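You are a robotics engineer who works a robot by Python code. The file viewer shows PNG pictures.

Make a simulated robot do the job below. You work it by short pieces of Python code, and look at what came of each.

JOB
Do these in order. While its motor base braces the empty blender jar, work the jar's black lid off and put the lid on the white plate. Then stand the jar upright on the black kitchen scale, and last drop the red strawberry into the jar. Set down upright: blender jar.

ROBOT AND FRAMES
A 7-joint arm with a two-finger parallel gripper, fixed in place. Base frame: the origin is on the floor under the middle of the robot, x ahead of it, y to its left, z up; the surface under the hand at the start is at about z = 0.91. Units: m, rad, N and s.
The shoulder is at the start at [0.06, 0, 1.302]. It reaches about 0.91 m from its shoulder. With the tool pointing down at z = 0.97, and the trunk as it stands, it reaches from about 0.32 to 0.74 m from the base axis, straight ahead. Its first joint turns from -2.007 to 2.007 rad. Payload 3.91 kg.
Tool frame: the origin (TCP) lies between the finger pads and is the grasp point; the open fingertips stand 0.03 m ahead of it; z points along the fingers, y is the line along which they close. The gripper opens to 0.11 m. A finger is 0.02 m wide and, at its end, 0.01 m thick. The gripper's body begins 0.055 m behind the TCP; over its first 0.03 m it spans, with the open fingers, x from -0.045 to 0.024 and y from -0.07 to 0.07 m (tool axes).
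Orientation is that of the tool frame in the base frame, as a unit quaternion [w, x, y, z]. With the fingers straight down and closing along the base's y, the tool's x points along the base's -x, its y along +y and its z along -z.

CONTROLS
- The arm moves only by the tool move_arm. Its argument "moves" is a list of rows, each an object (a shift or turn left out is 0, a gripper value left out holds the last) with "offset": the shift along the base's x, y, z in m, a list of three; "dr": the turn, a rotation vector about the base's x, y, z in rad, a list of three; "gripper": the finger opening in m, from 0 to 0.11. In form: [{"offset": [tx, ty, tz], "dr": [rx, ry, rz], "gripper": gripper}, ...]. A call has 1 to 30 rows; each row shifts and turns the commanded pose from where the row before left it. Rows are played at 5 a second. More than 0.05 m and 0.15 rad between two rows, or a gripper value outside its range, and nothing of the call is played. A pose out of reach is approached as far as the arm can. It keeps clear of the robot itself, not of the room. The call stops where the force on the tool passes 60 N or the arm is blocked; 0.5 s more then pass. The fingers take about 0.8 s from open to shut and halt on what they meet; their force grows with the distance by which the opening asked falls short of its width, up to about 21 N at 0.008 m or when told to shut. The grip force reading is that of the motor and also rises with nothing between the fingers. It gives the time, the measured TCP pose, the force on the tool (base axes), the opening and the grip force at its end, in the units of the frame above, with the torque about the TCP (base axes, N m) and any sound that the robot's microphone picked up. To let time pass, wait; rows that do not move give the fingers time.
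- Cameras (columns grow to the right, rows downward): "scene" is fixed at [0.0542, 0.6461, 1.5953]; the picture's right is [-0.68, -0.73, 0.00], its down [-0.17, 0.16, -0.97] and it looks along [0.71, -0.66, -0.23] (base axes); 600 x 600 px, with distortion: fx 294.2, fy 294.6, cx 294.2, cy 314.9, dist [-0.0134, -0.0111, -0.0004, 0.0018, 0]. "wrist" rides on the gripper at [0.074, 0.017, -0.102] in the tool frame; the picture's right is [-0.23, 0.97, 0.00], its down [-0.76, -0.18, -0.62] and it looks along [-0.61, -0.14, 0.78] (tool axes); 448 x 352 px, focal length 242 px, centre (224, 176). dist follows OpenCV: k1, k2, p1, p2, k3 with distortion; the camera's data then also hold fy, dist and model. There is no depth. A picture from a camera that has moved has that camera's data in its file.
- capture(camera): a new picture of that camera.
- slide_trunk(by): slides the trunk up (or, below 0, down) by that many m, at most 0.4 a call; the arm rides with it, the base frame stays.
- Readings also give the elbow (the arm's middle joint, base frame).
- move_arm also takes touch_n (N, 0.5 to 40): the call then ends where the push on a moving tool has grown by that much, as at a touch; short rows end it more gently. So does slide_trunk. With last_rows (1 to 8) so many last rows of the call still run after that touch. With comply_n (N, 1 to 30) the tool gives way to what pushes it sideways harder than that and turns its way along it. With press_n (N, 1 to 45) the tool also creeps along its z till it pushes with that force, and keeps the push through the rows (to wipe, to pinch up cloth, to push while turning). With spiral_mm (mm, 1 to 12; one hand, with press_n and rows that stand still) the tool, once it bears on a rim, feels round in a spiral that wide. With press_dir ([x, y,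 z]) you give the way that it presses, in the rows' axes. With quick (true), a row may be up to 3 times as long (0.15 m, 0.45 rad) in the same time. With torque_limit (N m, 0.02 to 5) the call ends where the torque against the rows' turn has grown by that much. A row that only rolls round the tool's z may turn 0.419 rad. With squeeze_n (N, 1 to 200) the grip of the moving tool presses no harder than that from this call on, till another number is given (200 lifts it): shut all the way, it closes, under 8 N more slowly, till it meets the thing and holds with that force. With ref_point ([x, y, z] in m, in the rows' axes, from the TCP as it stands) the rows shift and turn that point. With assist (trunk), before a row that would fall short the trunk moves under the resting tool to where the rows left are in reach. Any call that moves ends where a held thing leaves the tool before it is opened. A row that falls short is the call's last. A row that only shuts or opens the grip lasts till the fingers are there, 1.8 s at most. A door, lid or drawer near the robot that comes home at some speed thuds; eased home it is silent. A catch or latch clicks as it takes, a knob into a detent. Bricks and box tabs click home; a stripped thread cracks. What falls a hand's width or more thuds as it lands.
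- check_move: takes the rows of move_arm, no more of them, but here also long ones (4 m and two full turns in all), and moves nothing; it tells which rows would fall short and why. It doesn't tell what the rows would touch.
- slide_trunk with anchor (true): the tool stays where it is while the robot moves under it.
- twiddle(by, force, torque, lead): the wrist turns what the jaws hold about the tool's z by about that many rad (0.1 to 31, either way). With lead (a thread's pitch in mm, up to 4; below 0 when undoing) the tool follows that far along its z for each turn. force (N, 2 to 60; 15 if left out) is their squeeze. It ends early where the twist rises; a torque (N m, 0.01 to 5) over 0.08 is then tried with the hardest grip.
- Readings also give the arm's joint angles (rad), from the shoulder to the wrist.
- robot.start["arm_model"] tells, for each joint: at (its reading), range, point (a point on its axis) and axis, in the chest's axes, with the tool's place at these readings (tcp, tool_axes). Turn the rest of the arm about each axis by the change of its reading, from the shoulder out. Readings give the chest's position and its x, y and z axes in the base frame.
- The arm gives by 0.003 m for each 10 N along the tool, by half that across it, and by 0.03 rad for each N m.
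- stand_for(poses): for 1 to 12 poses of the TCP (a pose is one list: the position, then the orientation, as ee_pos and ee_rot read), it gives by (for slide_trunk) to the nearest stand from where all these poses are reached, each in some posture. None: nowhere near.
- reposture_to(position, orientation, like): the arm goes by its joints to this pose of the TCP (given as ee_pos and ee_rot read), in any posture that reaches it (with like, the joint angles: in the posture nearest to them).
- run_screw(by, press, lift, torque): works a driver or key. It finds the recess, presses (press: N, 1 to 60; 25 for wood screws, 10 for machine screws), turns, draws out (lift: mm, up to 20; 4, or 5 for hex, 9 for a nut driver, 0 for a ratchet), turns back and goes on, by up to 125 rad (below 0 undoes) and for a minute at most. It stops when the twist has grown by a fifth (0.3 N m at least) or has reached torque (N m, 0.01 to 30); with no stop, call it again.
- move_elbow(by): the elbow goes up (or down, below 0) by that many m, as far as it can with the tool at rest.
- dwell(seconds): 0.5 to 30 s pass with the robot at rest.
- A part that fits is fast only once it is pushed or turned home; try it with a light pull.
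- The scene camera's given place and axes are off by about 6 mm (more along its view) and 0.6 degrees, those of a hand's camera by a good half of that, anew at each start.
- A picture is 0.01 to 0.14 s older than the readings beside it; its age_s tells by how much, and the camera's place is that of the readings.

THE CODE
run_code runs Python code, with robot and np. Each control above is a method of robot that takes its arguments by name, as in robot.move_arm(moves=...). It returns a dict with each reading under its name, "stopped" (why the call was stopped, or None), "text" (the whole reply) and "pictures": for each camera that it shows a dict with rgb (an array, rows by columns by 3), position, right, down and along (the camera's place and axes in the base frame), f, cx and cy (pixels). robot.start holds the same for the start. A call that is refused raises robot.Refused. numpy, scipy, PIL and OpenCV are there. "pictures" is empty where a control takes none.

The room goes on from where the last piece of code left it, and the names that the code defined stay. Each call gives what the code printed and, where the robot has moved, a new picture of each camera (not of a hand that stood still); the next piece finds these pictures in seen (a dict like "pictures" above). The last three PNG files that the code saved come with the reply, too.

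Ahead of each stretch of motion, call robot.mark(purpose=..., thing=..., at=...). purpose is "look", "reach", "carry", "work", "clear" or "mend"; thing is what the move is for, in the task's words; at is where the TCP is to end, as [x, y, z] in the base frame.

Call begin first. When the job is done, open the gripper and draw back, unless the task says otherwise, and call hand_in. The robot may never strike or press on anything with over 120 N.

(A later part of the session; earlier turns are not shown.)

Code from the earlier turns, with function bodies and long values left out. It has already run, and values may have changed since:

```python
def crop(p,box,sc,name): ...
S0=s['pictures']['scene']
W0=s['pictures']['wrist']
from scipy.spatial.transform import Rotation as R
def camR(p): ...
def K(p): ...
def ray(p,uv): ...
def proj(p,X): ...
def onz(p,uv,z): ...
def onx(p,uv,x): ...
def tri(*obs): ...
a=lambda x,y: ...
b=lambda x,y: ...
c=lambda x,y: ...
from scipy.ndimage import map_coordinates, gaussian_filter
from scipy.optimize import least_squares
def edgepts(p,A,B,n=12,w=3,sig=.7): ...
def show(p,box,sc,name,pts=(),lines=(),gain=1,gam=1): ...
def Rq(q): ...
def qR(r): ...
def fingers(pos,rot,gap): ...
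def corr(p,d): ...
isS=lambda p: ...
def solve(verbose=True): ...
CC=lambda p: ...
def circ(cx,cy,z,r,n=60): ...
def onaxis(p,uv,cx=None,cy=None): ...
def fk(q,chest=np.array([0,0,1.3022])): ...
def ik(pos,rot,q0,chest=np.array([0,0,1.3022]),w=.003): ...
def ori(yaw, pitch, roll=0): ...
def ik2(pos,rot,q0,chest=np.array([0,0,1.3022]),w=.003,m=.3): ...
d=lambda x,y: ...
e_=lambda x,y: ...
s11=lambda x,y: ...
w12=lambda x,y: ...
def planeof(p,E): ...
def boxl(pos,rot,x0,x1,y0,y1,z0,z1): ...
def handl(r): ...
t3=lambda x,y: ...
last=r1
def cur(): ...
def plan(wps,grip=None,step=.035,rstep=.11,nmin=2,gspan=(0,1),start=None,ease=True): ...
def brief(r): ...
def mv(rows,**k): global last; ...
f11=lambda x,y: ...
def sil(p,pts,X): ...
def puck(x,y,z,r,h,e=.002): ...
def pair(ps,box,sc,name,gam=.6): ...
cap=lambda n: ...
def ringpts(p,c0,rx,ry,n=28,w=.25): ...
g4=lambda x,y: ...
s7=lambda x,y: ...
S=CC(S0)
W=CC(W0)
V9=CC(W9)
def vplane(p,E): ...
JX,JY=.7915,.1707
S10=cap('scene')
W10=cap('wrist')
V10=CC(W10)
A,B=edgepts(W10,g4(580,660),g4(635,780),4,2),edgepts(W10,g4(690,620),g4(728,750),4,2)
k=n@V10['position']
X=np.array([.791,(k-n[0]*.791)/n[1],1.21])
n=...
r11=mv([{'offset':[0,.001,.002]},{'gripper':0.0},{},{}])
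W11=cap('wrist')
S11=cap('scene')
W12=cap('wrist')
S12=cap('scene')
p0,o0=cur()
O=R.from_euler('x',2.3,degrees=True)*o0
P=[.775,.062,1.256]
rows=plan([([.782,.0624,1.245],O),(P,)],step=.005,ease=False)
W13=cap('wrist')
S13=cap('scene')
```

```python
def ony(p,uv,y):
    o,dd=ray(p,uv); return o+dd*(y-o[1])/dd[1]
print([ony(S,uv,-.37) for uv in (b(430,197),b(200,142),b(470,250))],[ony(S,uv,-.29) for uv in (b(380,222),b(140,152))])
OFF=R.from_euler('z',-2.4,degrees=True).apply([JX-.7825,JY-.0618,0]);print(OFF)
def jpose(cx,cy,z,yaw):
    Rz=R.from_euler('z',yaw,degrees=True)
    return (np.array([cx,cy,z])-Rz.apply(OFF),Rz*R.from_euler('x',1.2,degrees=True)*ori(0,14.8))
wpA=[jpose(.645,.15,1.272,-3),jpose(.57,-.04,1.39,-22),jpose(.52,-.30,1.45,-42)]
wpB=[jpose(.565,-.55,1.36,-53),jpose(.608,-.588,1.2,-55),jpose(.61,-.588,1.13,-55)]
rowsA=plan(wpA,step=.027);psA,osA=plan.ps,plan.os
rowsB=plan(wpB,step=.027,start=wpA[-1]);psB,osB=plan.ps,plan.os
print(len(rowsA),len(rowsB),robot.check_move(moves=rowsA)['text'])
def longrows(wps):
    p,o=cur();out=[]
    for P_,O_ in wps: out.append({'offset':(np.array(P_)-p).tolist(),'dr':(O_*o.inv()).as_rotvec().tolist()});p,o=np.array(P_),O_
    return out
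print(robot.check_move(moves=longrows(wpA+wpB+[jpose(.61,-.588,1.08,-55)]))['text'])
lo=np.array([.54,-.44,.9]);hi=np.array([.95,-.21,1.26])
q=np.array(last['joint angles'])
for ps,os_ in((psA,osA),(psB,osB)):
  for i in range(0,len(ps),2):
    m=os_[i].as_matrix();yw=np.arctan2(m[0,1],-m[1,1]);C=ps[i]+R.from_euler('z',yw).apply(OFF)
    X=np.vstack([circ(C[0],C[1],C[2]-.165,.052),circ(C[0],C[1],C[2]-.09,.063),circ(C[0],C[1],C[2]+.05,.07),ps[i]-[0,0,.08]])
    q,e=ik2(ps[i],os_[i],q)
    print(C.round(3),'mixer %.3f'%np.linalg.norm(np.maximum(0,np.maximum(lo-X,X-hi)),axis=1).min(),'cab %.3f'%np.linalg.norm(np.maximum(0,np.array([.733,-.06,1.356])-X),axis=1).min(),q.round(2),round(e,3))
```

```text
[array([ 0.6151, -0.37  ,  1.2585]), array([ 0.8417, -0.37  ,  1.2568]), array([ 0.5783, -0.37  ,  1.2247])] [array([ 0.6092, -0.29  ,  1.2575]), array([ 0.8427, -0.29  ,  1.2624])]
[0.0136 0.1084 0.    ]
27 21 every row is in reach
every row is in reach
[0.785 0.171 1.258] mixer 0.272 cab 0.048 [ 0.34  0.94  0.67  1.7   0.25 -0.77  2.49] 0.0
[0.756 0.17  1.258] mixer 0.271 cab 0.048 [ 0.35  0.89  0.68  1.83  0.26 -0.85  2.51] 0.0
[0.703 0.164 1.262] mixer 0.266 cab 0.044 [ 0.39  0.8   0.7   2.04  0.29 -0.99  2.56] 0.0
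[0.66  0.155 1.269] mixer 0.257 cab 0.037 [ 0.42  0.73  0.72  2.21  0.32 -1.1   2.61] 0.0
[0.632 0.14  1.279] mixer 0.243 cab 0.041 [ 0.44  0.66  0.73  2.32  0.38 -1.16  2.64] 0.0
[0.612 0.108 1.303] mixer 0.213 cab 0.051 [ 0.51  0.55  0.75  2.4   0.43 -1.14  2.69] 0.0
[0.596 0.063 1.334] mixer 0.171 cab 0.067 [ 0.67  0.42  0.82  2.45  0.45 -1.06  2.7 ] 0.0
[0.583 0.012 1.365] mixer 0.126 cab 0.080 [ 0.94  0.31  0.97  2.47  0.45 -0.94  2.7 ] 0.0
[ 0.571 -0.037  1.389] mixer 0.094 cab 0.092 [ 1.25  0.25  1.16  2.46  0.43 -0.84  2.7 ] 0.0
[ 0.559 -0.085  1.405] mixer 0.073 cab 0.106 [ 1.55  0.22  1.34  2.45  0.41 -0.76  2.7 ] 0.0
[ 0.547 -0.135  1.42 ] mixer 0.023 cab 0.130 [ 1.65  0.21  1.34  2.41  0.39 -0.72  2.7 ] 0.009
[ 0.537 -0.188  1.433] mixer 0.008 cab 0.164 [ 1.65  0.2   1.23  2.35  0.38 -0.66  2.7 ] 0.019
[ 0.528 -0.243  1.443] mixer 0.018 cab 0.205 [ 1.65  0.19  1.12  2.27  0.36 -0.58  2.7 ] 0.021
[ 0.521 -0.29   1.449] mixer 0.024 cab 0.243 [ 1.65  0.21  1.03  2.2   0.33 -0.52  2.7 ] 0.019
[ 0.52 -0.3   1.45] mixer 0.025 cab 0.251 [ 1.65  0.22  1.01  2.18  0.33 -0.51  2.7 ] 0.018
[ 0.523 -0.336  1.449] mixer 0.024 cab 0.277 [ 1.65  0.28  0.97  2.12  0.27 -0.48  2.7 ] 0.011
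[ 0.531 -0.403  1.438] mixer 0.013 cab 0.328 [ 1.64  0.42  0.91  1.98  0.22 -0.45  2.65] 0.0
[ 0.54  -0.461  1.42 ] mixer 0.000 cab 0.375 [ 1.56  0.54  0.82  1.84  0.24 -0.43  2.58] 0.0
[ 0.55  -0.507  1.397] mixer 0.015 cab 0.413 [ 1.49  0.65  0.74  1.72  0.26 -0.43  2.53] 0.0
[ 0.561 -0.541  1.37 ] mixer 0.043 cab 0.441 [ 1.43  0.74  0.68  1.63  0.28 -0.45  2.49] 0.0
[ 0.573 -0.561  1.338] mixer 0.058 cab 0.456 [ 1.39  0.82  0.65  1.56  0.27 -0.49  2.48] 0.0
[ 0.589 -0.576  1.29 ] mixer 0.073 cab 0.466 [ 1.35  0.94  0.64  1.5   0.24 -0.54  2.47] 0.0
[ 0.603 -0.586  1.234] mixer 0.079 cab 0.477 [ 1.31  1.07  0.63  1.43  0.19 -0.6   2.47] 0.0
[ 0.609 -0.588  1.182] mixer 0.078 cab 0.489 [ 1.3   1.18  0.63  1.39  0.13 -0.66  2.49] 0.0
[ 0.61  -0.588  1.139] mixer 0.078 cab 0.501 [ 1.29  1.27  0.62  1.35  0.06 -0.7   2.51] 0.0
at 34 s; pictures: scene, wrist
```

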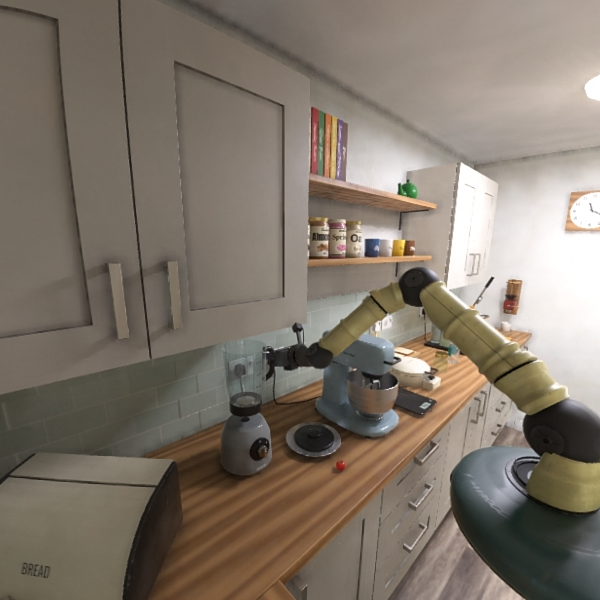

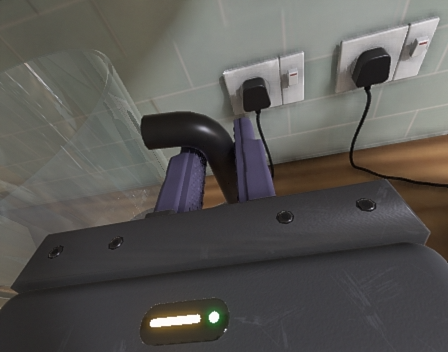

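```python
def evalp(wpA,wpB):
    global rowsA,rowsB
    rowsA=plan(wpA,step=.027,rstep=.07);psA,osA=plan.ps,plan.os
    rowsB=plan(wpB,step=.027,start=wpA[-1]);psB,osB=plan.ps,plan.os
    print(len(rowsA),len(rowsB),robot.check_move(moves=longrows(wpA+wpB))['text'])
    q=np.array(last['joint angles'])
    for ps,os_ in((psA,osA),(psB,osB)):
      for i in range(0,len(ps),2):
        m=os_[i].as_matrix();yw=np.arctan2(m[0,1],-m[1,1]);C=ps[i]+R.from_euler('z',yw).apply(OFF)
        X=np.vstack([circ(C[0],C[1],C[2]-.165,.052),circ(C[0],C[1],C[2]-.09,.063),circ(C[0],C[1],C[2]+.05,.07),ps[i]-[0,0,.08]])
        q,e=ik2(ps[i],os_[i],q)
        print(C.round(3),'mixer %.3f'%np.linalg.norm(np.maximum(0,np.maximum(lo-X,X-hi)),axis=1).min(),'cab %.3f'%np.linalg.norm(np.maximum(0,np.array([.733,-.06,1.356])-X),axis=1).min(),q.round(2),round(e,3))
wpA=[jpose(.655,.15,1.272,-10),jpose(.60,-.04,1.41,-33),jpose(.55,-.33,1.475,-57)]
wpB=[jpose(.575,-.55,1.41,-62),jpose(.608,-.588,1.22,-62),jpose(.61,-.588,1.13,-62)]
evalp(wpA,wpB)
```

```text
27 21 every row is in reach
[0.785 0.171 1.258] mixer 0.272 cab 0.048 [ 0.34  0.94  0.67  1.7   0.25 -0.77  2.49] 0.0
[0.757 0.169 1.258] mixer 0.271 cab 0.048 [ 0.34  0.89  0.68  1.83  0.29 -0.87  2.51] 0.0
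[0.706 0.164 1.262] mixer 0.267 cab 0.044 [ 0.35  0.8   0.69  2.05  0.38 -1.05  2.56] 0.0
[0.666 0.155 1.269] mixer 0.259 cab 0.037 [ 0.35  0.72  0.7   2.21  0.47 -1.18  2.6 ] 0.0
[0.643 0.139 1.281] mixer 0.246 cab 0.032 [ 0.34  0.66  0.72  2.29  0.57 -1.24  2.63] 0.0
[0.629 0.105 1.311] mixer 0.216 cab 0.034 [ 0.4   0.53  0.73  2.35  0.67 -1.21  2.64] 0.0
[0.617 0.057 1.35 ] mixer 0.174 cab 0.046 [ 0.49  0.38  0.73  2.38  0.74 -1.09  2.64] 0.0
[0.608 0.005 1.387] mixer 0.134 cab 0.055 [ 0.59  0.23  0.7   2.37  0.78 -0.93  2.63] 0.0
[ 0.599 -0.047  1.412] mixer 0.109 cab 0.064 [ 0.67  0.13  0.65  2.36  0.81 -0.82  2.61] 0.0
[ 0.588 -0.097  1.43 ] mixer 0.061 cab 0.080 [ 0.74  0.07  0.59  2.34  0.81 -0.74  2.6 ] 0.0
[ 0.578 -0.151  1.446] mixer 0.022 cab 0.110 [ 0.8   0.04  0.53  2.31  0.8  -0.66  2.59] 0.0
[ 0.568 -0.208  1.46 ] mixer 0.035 cab 0.152 [ 0.87  0.04  0.47  2.25  0.8  -0.6   2.56] 0.0
[ 0.559 -0.268  1.47 ] mixer 0.045 cab 0.201 [ 0.92  0.07  0.41  2.19  0.8  -0.56  2.52] 0.0
[ 0.551 -0.319  1.474] mixer 0.049 cab 0.247 [ 0.96  0.11  0.37  2.11  0.81 -0.53  2.49] 0.0
[ 0.55  -0.33   1.475] mixer 0.050 cab 0.256 [ 0.97  0.12  0.36  2.1   0.81 -0.53  2.48] 0.0
[ 0.552 -0.367  1.474] mixer 0.049 cab 0.286 [ 1.01  0.18  0.34  2.03  0.75 -0.49  2.5 ] 0.0
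[ 0.557 -0.434  1.464] mixer 0.039 cab 0.344 [ 1.07  0.31  0.32  1.88  0.67 -0.45  2.51] 0.0
[ 0.563 -0.491  1.447] mixer 0.022 cab 0.394 [ 1.1   0.44  0.31  1.74  0.63 -0.43  2.51] 0.0
[ 0.57  -0.533  1.425] mixer 0.041 cab 0.430 [ 1.11  0.54  0.3   1.63  0.61 -0.42  2.5 ] 0.0
[ 0.578 -0.556  1.4  ] mixer 0.064 cab 0.450 [ 1.11  0.62  0.3   1.57  0.59 -0.45  2.51] 0.0
[ 0.588 -0.571  1.355] mixer 0.068 cab 0.461 [ 1.12  0.73  0.32  1.54  0.51 -0.51  2.55] 0.0
[ 0.599 -0.582  1.297] mixer 0.079 cab 0.469 [ 1.12  0.86  0.34  1.5   0.43 -0.59  2.59] 0.0
[ 0.607 -0.588  1.237] mixer 0.082 cab 0.478 [ 1.12  0.98  0.35  1.47  0.36 -0.67  2.63] 0.0
[ 0.609 -0.588  1.184] mixer 0.078 cab 0.488 [ 1.12  1.09  0.36  1.44  0.3  -0.74  2.66] 0.0
[ 0.61  -0.588  1.139] mixer 0.078 cab 0.501 [ 1.11  1.18  0.36  1.4   0.25 -0.79  2.69] 0.0
at 34 s; pictures: scene, wrist
```

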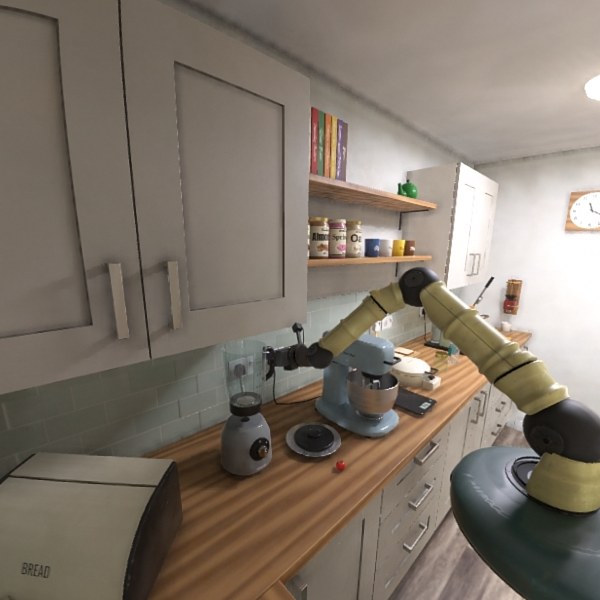

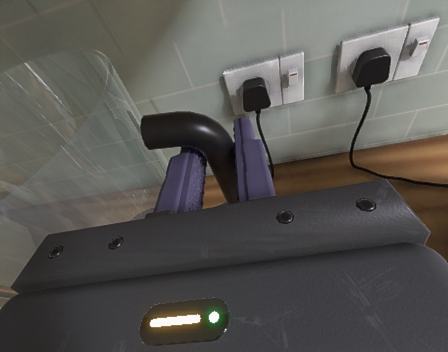

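```python
rowsA=plan(wpA,step=.0245,rstep=.07);print(len(rowsA))
t=robot.check_move(moves=rowsA)['text'];assert 'every row' in t
robot.mark(purpose='carry',thing="blender jar",at=jpose(.61,-.588,1.09,-62)[0].tolist())
r14=mv(rowsA)
W14=cap('wrist');S14=cap('scene')
show(W14,(0,0,448,260),3,'a.png',gam=.8);show(S14,(300,250,480,440),5,'b.png',gam=.8)
```

```text
30
t 41.3 pos [0.4514, -0.3784, 1.4753] yaw -57.1 pitch 14.9 roll -1.3 F [-1.1, 0.8, -7.8] T [-0.28, 0.63, -0.02] gap 0.0202 gf 21.3 stop None 
   q [1.002, 0.119, 0.386, 2.094, 0.82, -0.518, 2.471] elb [0.1156, -0.0593, 1.6823] {"joints allow a turn about the tool's z of": [0.524, -5.585]}
at 41 s; pictures: scene, wrist, a.png, b.png
```

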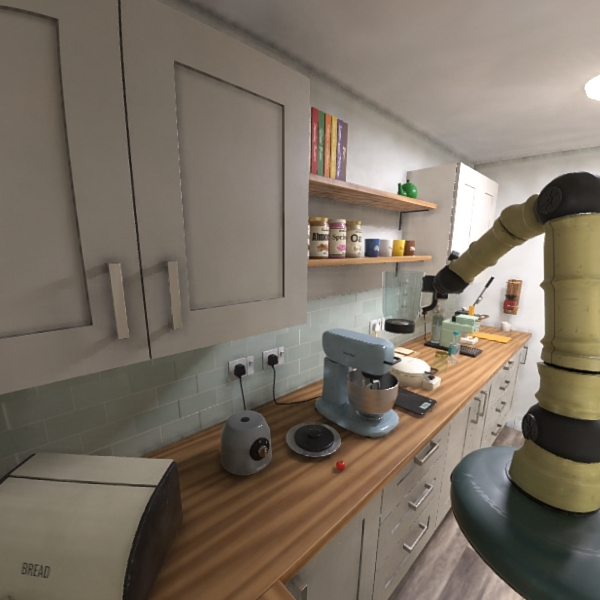

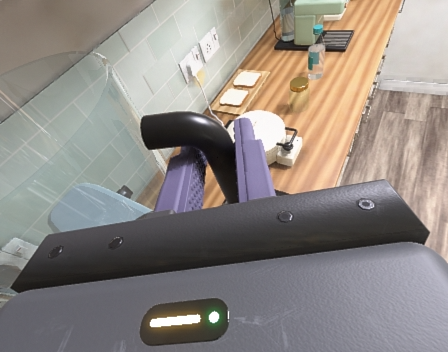

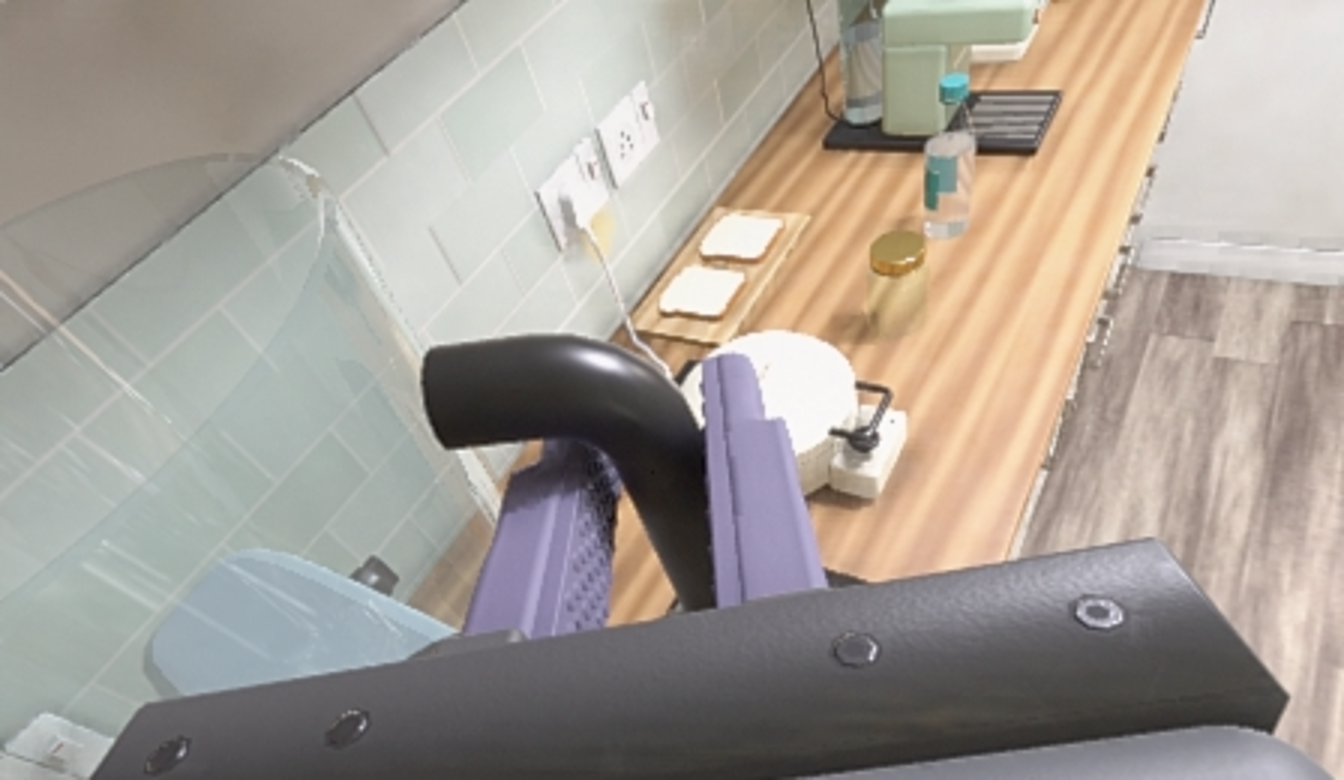

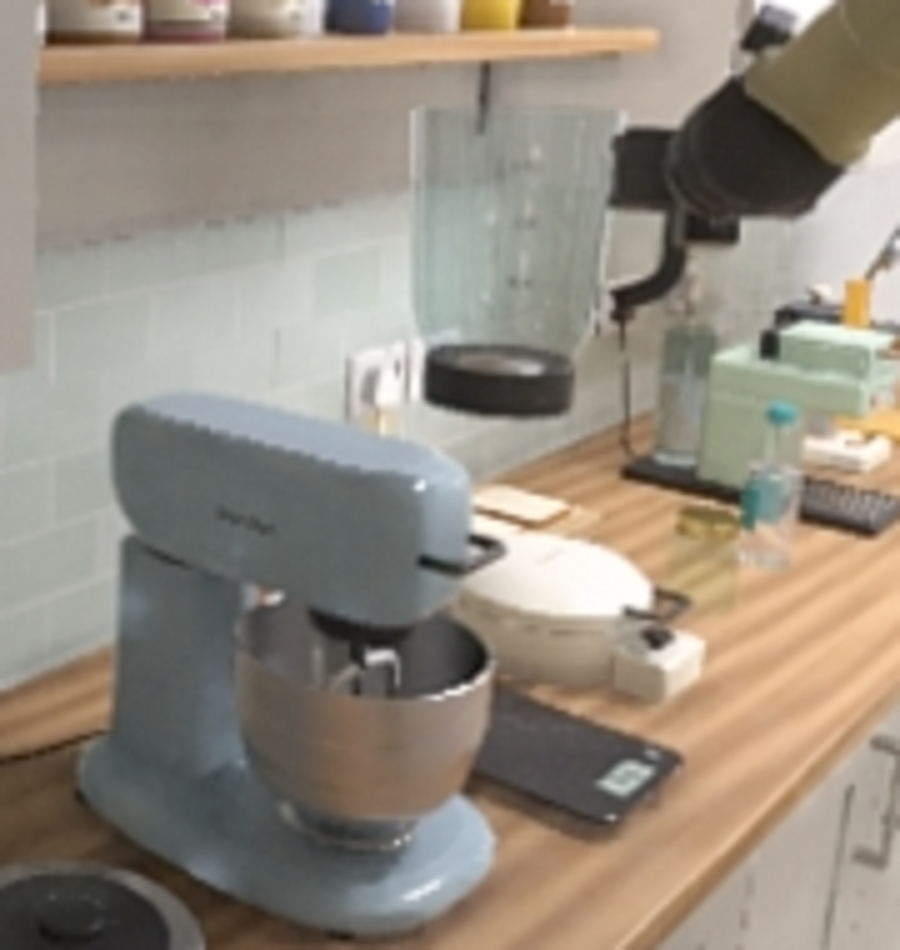

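```python
V14=CC(W14)
for uv in [t3(825,570),t3(865,580),t3(668,611),t3(680,598)]: print('scale',onz(V14,uv,.927))
for uv in [t3(872,500),t3(830,488),t3(805,495)]: print('waffle',onz(V14,uv,.915))
print(tri((V14,t3(866,440)),(S,b(657,388))))
sc=np.array([[.502,-.497,.927],[.502,-.66,.927],[.715,-.68,.927],[.725,-.51,.927],[.502,-.497,.927]])
L=[sc,circ(.615,-.587,.927,.05)]
show(W0,(0,110,90,200),10,'a.png',lines=[proj(W,l) for l in L],gam=.7)
show(S0,(370,370,450,430),12,'b.png',lines=[proj(S,l) for l in L],gam=.7)
show(W14,(190,150,330,230),7,'c.png',lines=[proj(V14,l) for l in L],gam=.7)
```

```text
scale [ 0.5882 -0.6741  0.927 ]
scale [ 0.5468 -0.6771  0.927 ]
scale [ 0.7208 -0.5704  0.927 ]
scale [ 0.7163 -0.589   0.927 ]
waffle [ 0.579  -0.7817  0.915 ]
waffle [ 0.6283 -0.783   0.915 ]
waffle [ 0.651 -0.765  0.915]
(array([ 0.5986, -0.8219,  0.9637]), [0.0007, 0.0007])
at 41 s; pictures: a.png, b.png, c.png
```

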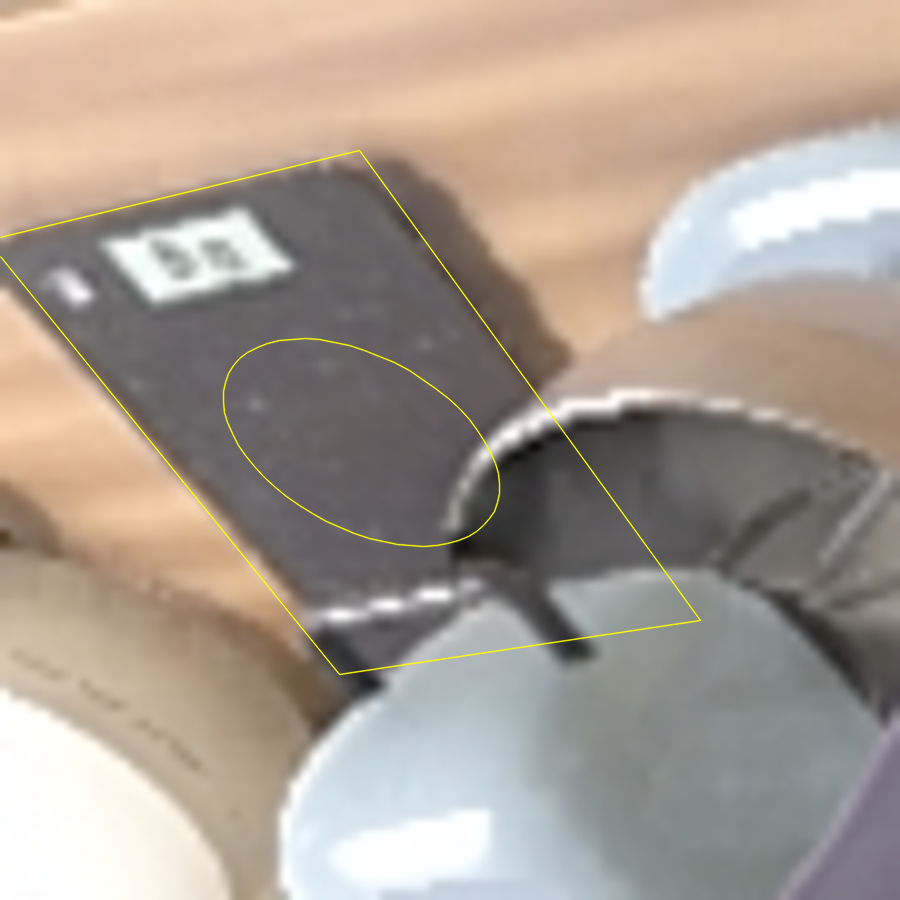

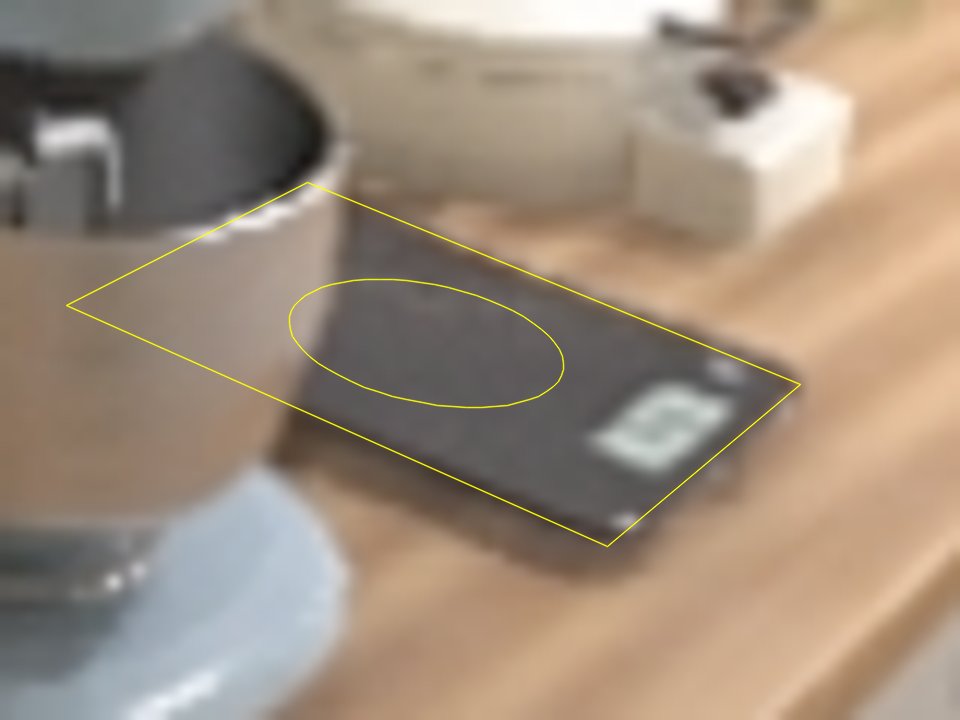

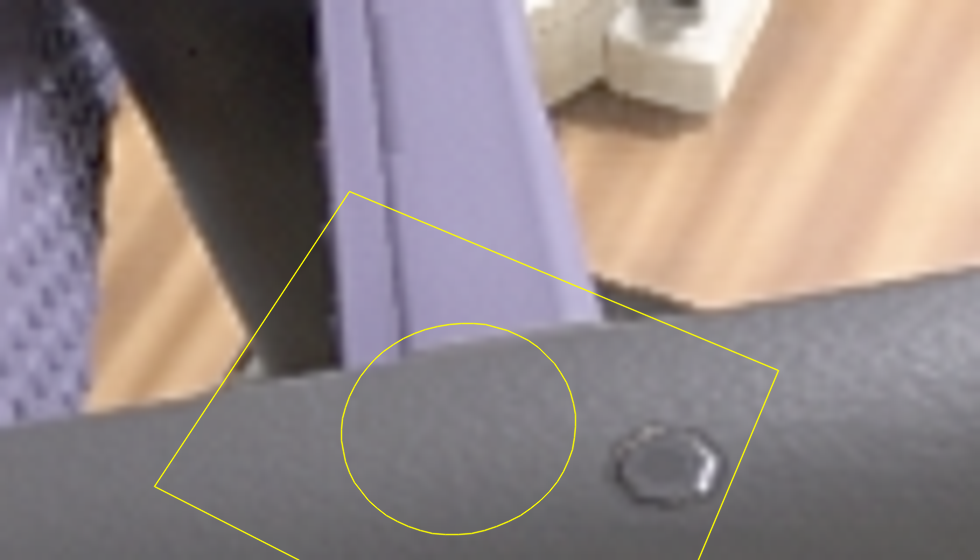

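```python
wpB=[jpose(.575,-.55,1.42,-62),jpose(.61,-.591,1.23,-62),jpose(.613,-.592,1.12,-62)]
rows=plan(wpB,step=.024);t=robot.check_move(moves=rows)['text'];print(len(rows),t);assert 'every row' in t
r15=mv(rows)
W15=cap('wrist');S15=cap('scene')
def jarl(r):
    m=Rq(r['ee_rot']).as_matrix();yw=np.arctan2(m[0,1],-m[1,1]);C=np.array(r['ee_pos'])+R.from_euler('z',yw).apply(OFF);print('jar',C)
    return [circ(C[0],C[1],C[2]-.163,.05),circ(C[0],C[1],C[2]+.0485,.069)]
show(S15,(360,330,470,430),9,'b.png',lines=[proj(S,l) for l in jarl(r15)],gam=.7)
```

```text
24 every row is in reach
t 46.6 pos [0.5106, -0.6304, 1.1198] yaw -62.0 pitch 14.8 roll -1.1 F [0.8, 0.4, -6.8] T [-0.3, 0.65, -0.02] gap 0.0205 gf 21.1 stop None 
   q [1.131, 1.227, 0.391, 1.367, 0.234, -0.799, 2.66] elb [0.2356, -0.3378, 1.3991] {"joints allow a turn about the tool's z of": [1.745, -5.411]}
jar [ 0.6127 -0.5915  1.1198]
at 47 s; pictures: scene, wrist, b.png
```

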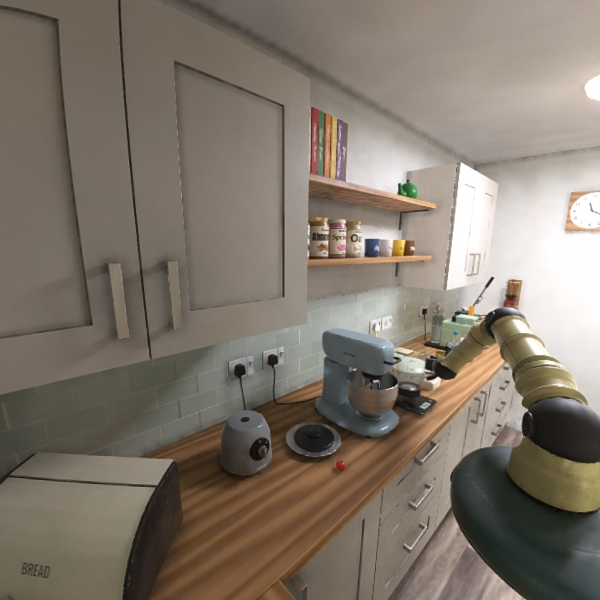

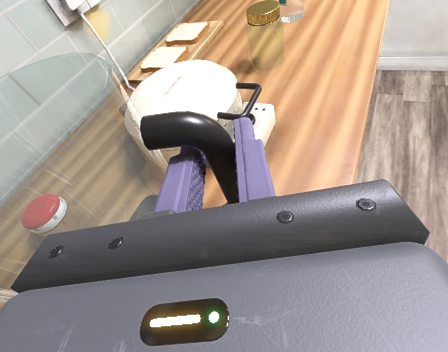

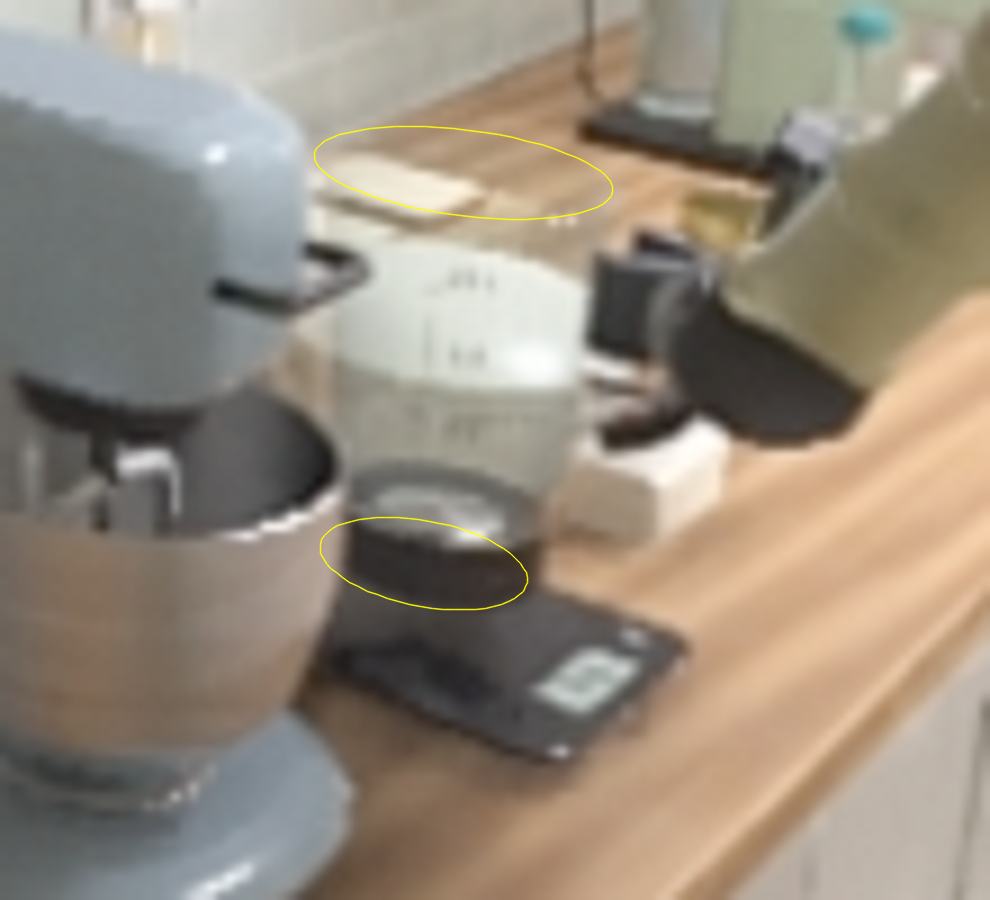

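```python
def enh(p,box,sc):
    im=p['rgb'].astype(float);im=np.clip(128+(im-gaussian_filter(im,(8,8,0)))*4,0,255).astype(np.uint8);q=dict(p);q['rgb']=im;return q
pg=np.array([.7825,.0618,1.2142]);og=Rq(r11['ee_rot'])
rimT=og.inv().apply(circ(JX,JY,1.2628,.069,120)-pg)
def rimproj(Wp,r,ang):
    ax=og.inv().apply([1,0,0]);X=R.from_rotvec(-ax*np.radians(ang)).apply(rimT)
    return proj(CC(Wp),Rq(r['ee_rot']).apply(X)+r['ee_pos'])
box=(0,20,200,220)
show(enh(W11,box,5),box,5,'a.png',lines=[rimproj(W11,r11,0)])
show(enh(W14,box,5),box,5,'b.png',lines=[rimproj(W14,r14,k) for k in(0,4)])
show(enh(W15,box,5),box,5,'c.png',lines=[rimproj(W15,r15,k) for k in(0,4)])
```

```text
at 47 s; pictures: a.png, b.png, c.png
```

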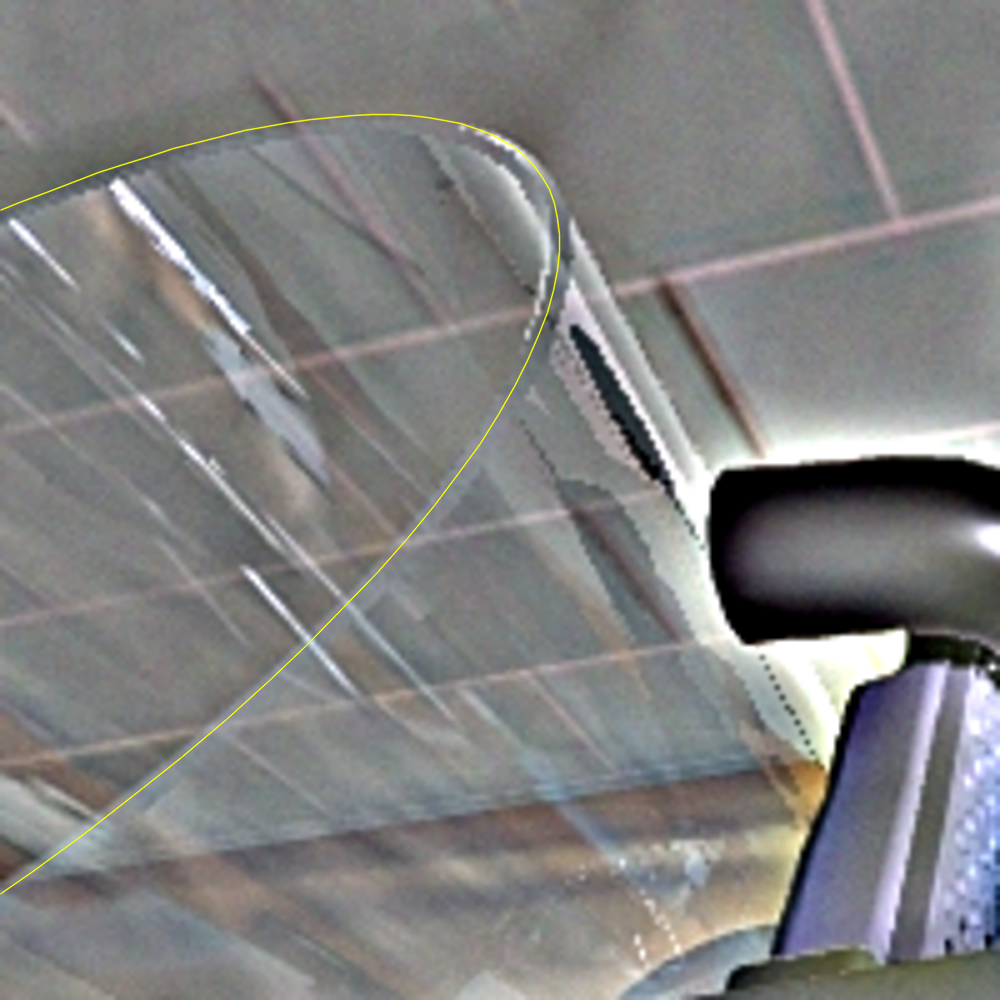

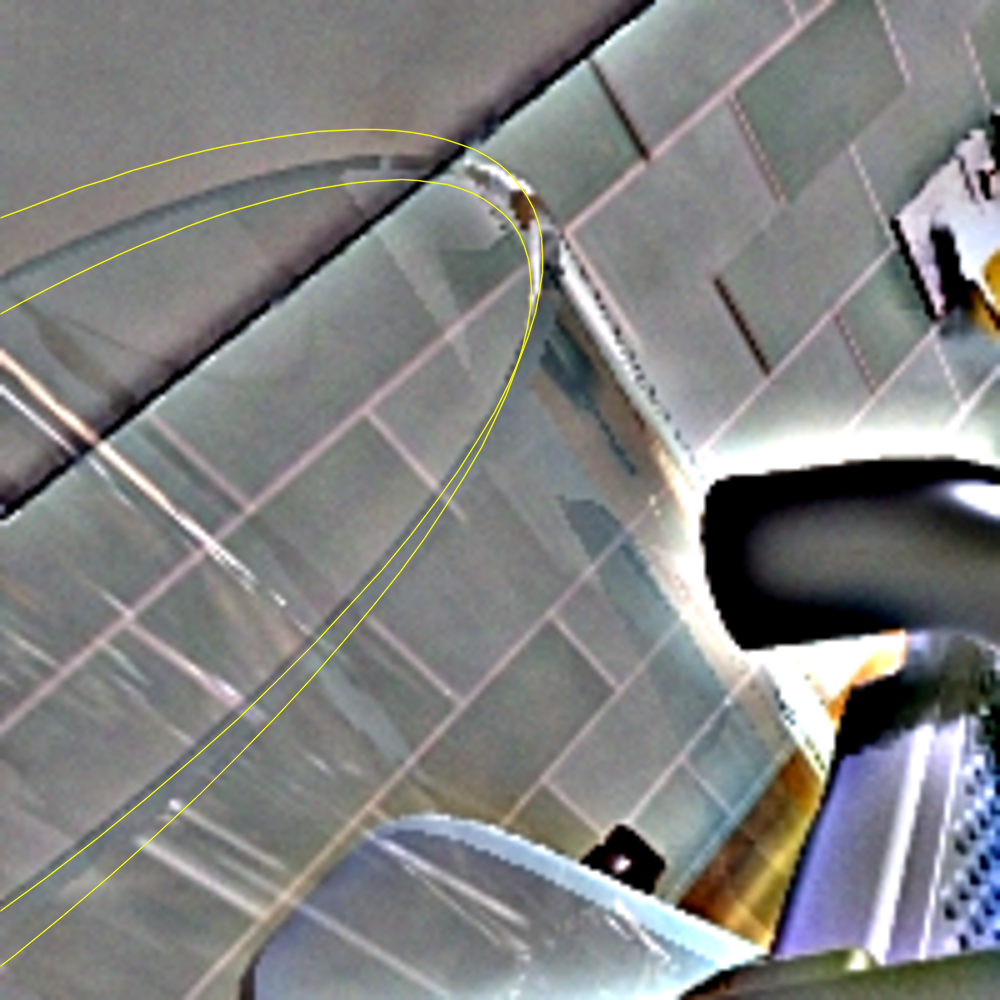

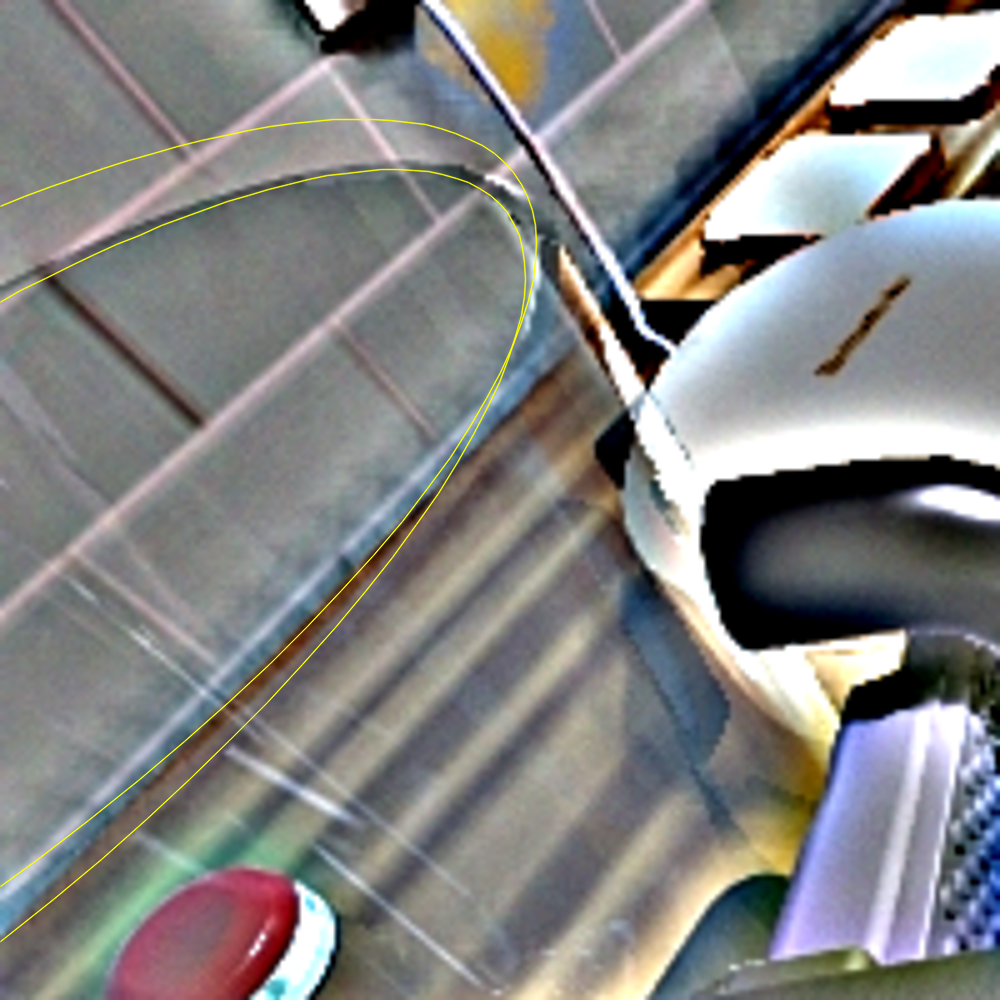

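```python
p0,o0=cur()
rows=[{'offset':[0,0,-.004]}]*4+[{'offset':[0,0,-.002]}]*14
r16=mv(rows,touch_n=7)
W16=cap('wrist');S16=cap('scene')
show(S16,(360,330,470,430),9,'b.png',lines=[proj(S,l) for l in jarl(r16)],gam=.7)
```

```text
t 50.6 pos [0.5087, -0.6301, 1.0821] yaw -62.0 pitch 14.4 roll -1.6 F [-2.2, 0.2, -2.7] T [-0.22, 0.38, 0.04] gap 0.0202 gf 21.6 stop stopped in row 18: the force on the tool changed by as much as was asked; the commanded pose now lies on the row's line, as far along as the tool got 
   q [1.133, 1.314, 0.4, 1.319, 0.187, -0.834, 2.681] elb [0.2351, -0.3398, 1.3666] {"joints allow a turn about the tool's z of": [1.571, -5.061], 'stopped in row 18': "the force on the tool changed by as much as was asked; the commanded pose now lies on the row's line, as far along as the tool got"}
jar [ 0.6108 -0.5911  1.0821]
at 51 s; pictures: scene, wrist, b.png
```

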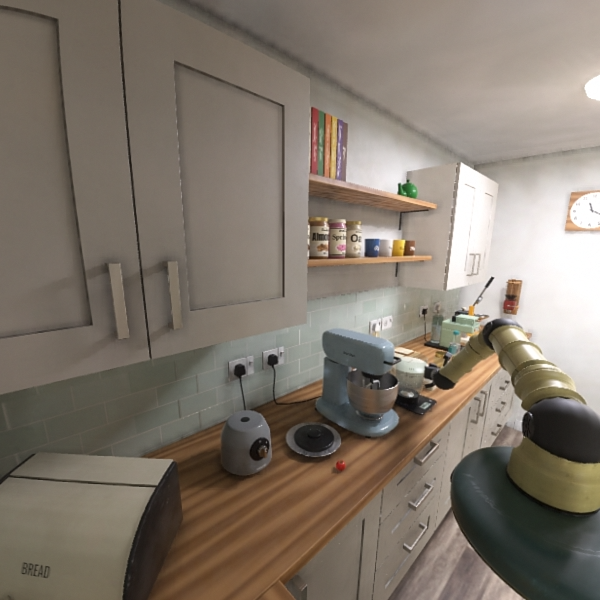

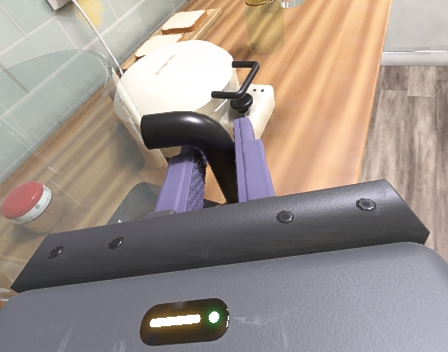

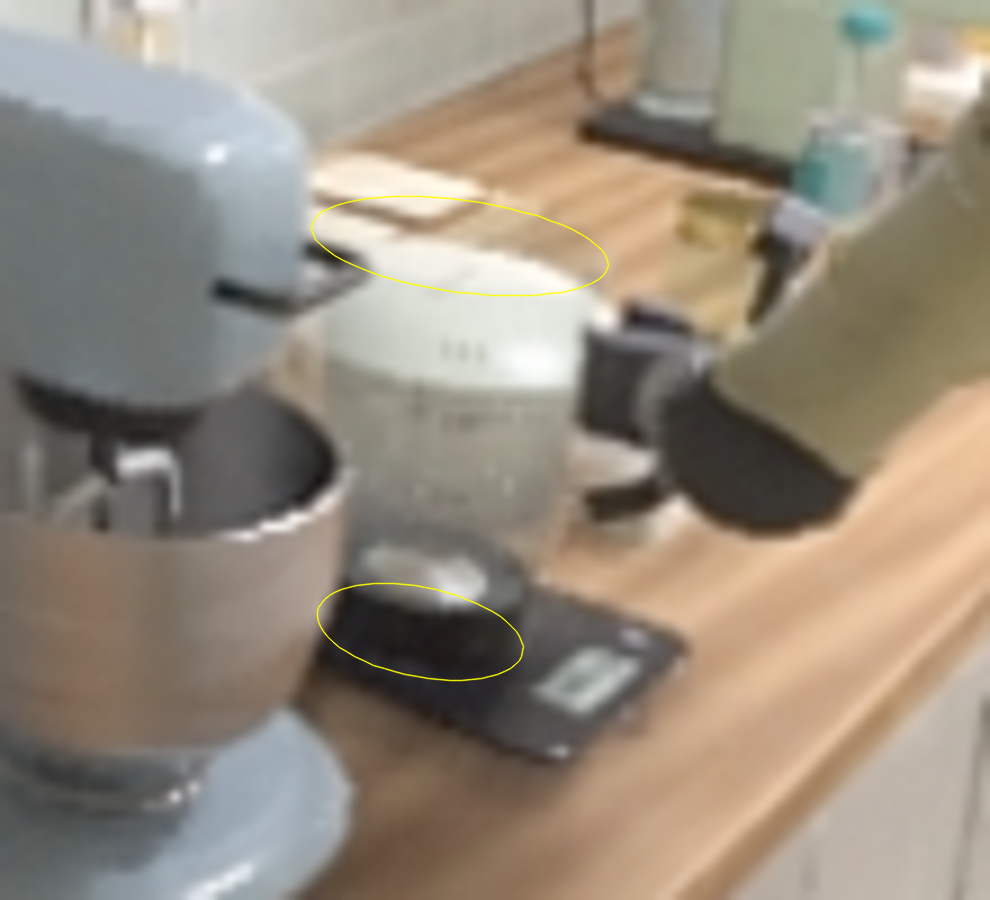

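```python
p0,o0=cur();hd=np.array([np.cos(np.radians(-62)),np.sin(np.radians(-62)),0])
P=p0-hd*.065+[0,0,-.001]
robot.mark(purpose='clear',thing="blender jar",at=P.tolist())
r=mv([{'offset':[0,0,-.001]},{'gripper':.032}])
W17=cap('wrist');show(W17,(60,0,340,230),3,'a.png',gam=.65)
if np.linalg.norm(r['ft_force'])<1.8:
    r18=mv(plan([(P,)],step=.016))
    W18=cap('wrist');show(W18,(0,0,340,240),3,'b.png',gam=.8)
```

```text
t 52.1 pos [0.5109, -0.6312, 1.0815] yaw -61.9 pitch 14.8 roll -1.0 F [-0.1, 0.1, 0.0] T [0.03, -0.01, 0.01] gap 0.0323 gf 0.1 stop None 
   q [1.129, 1.316, 0.394, 1.314, 0.194, -0.826, 2.669] elb [0.2375, -0.3436, 1.3654] {"joints allow a turn about the tool's z of": [1.571, -5.061]}
t 53.8 pos [0.4767, -0.5728, 1.0814] yaw -61.8 pitch 14.8 roll -0.9 F [-0.6, -0.2, -0.2] T [0.01, 0.02, 0.01] gap 0.0323 gf 0.0 stop None 
   q [1.208, 1.248, 0.473, 1.625, 0.157, -1.049, 2.651] elb [0.2111, -0.3465, 1.3903] {"joints allow a turn about the tool's z of": [1.571, -5.411]}
at 54 s; pictures: scene, wrist, a.png, b.png
```

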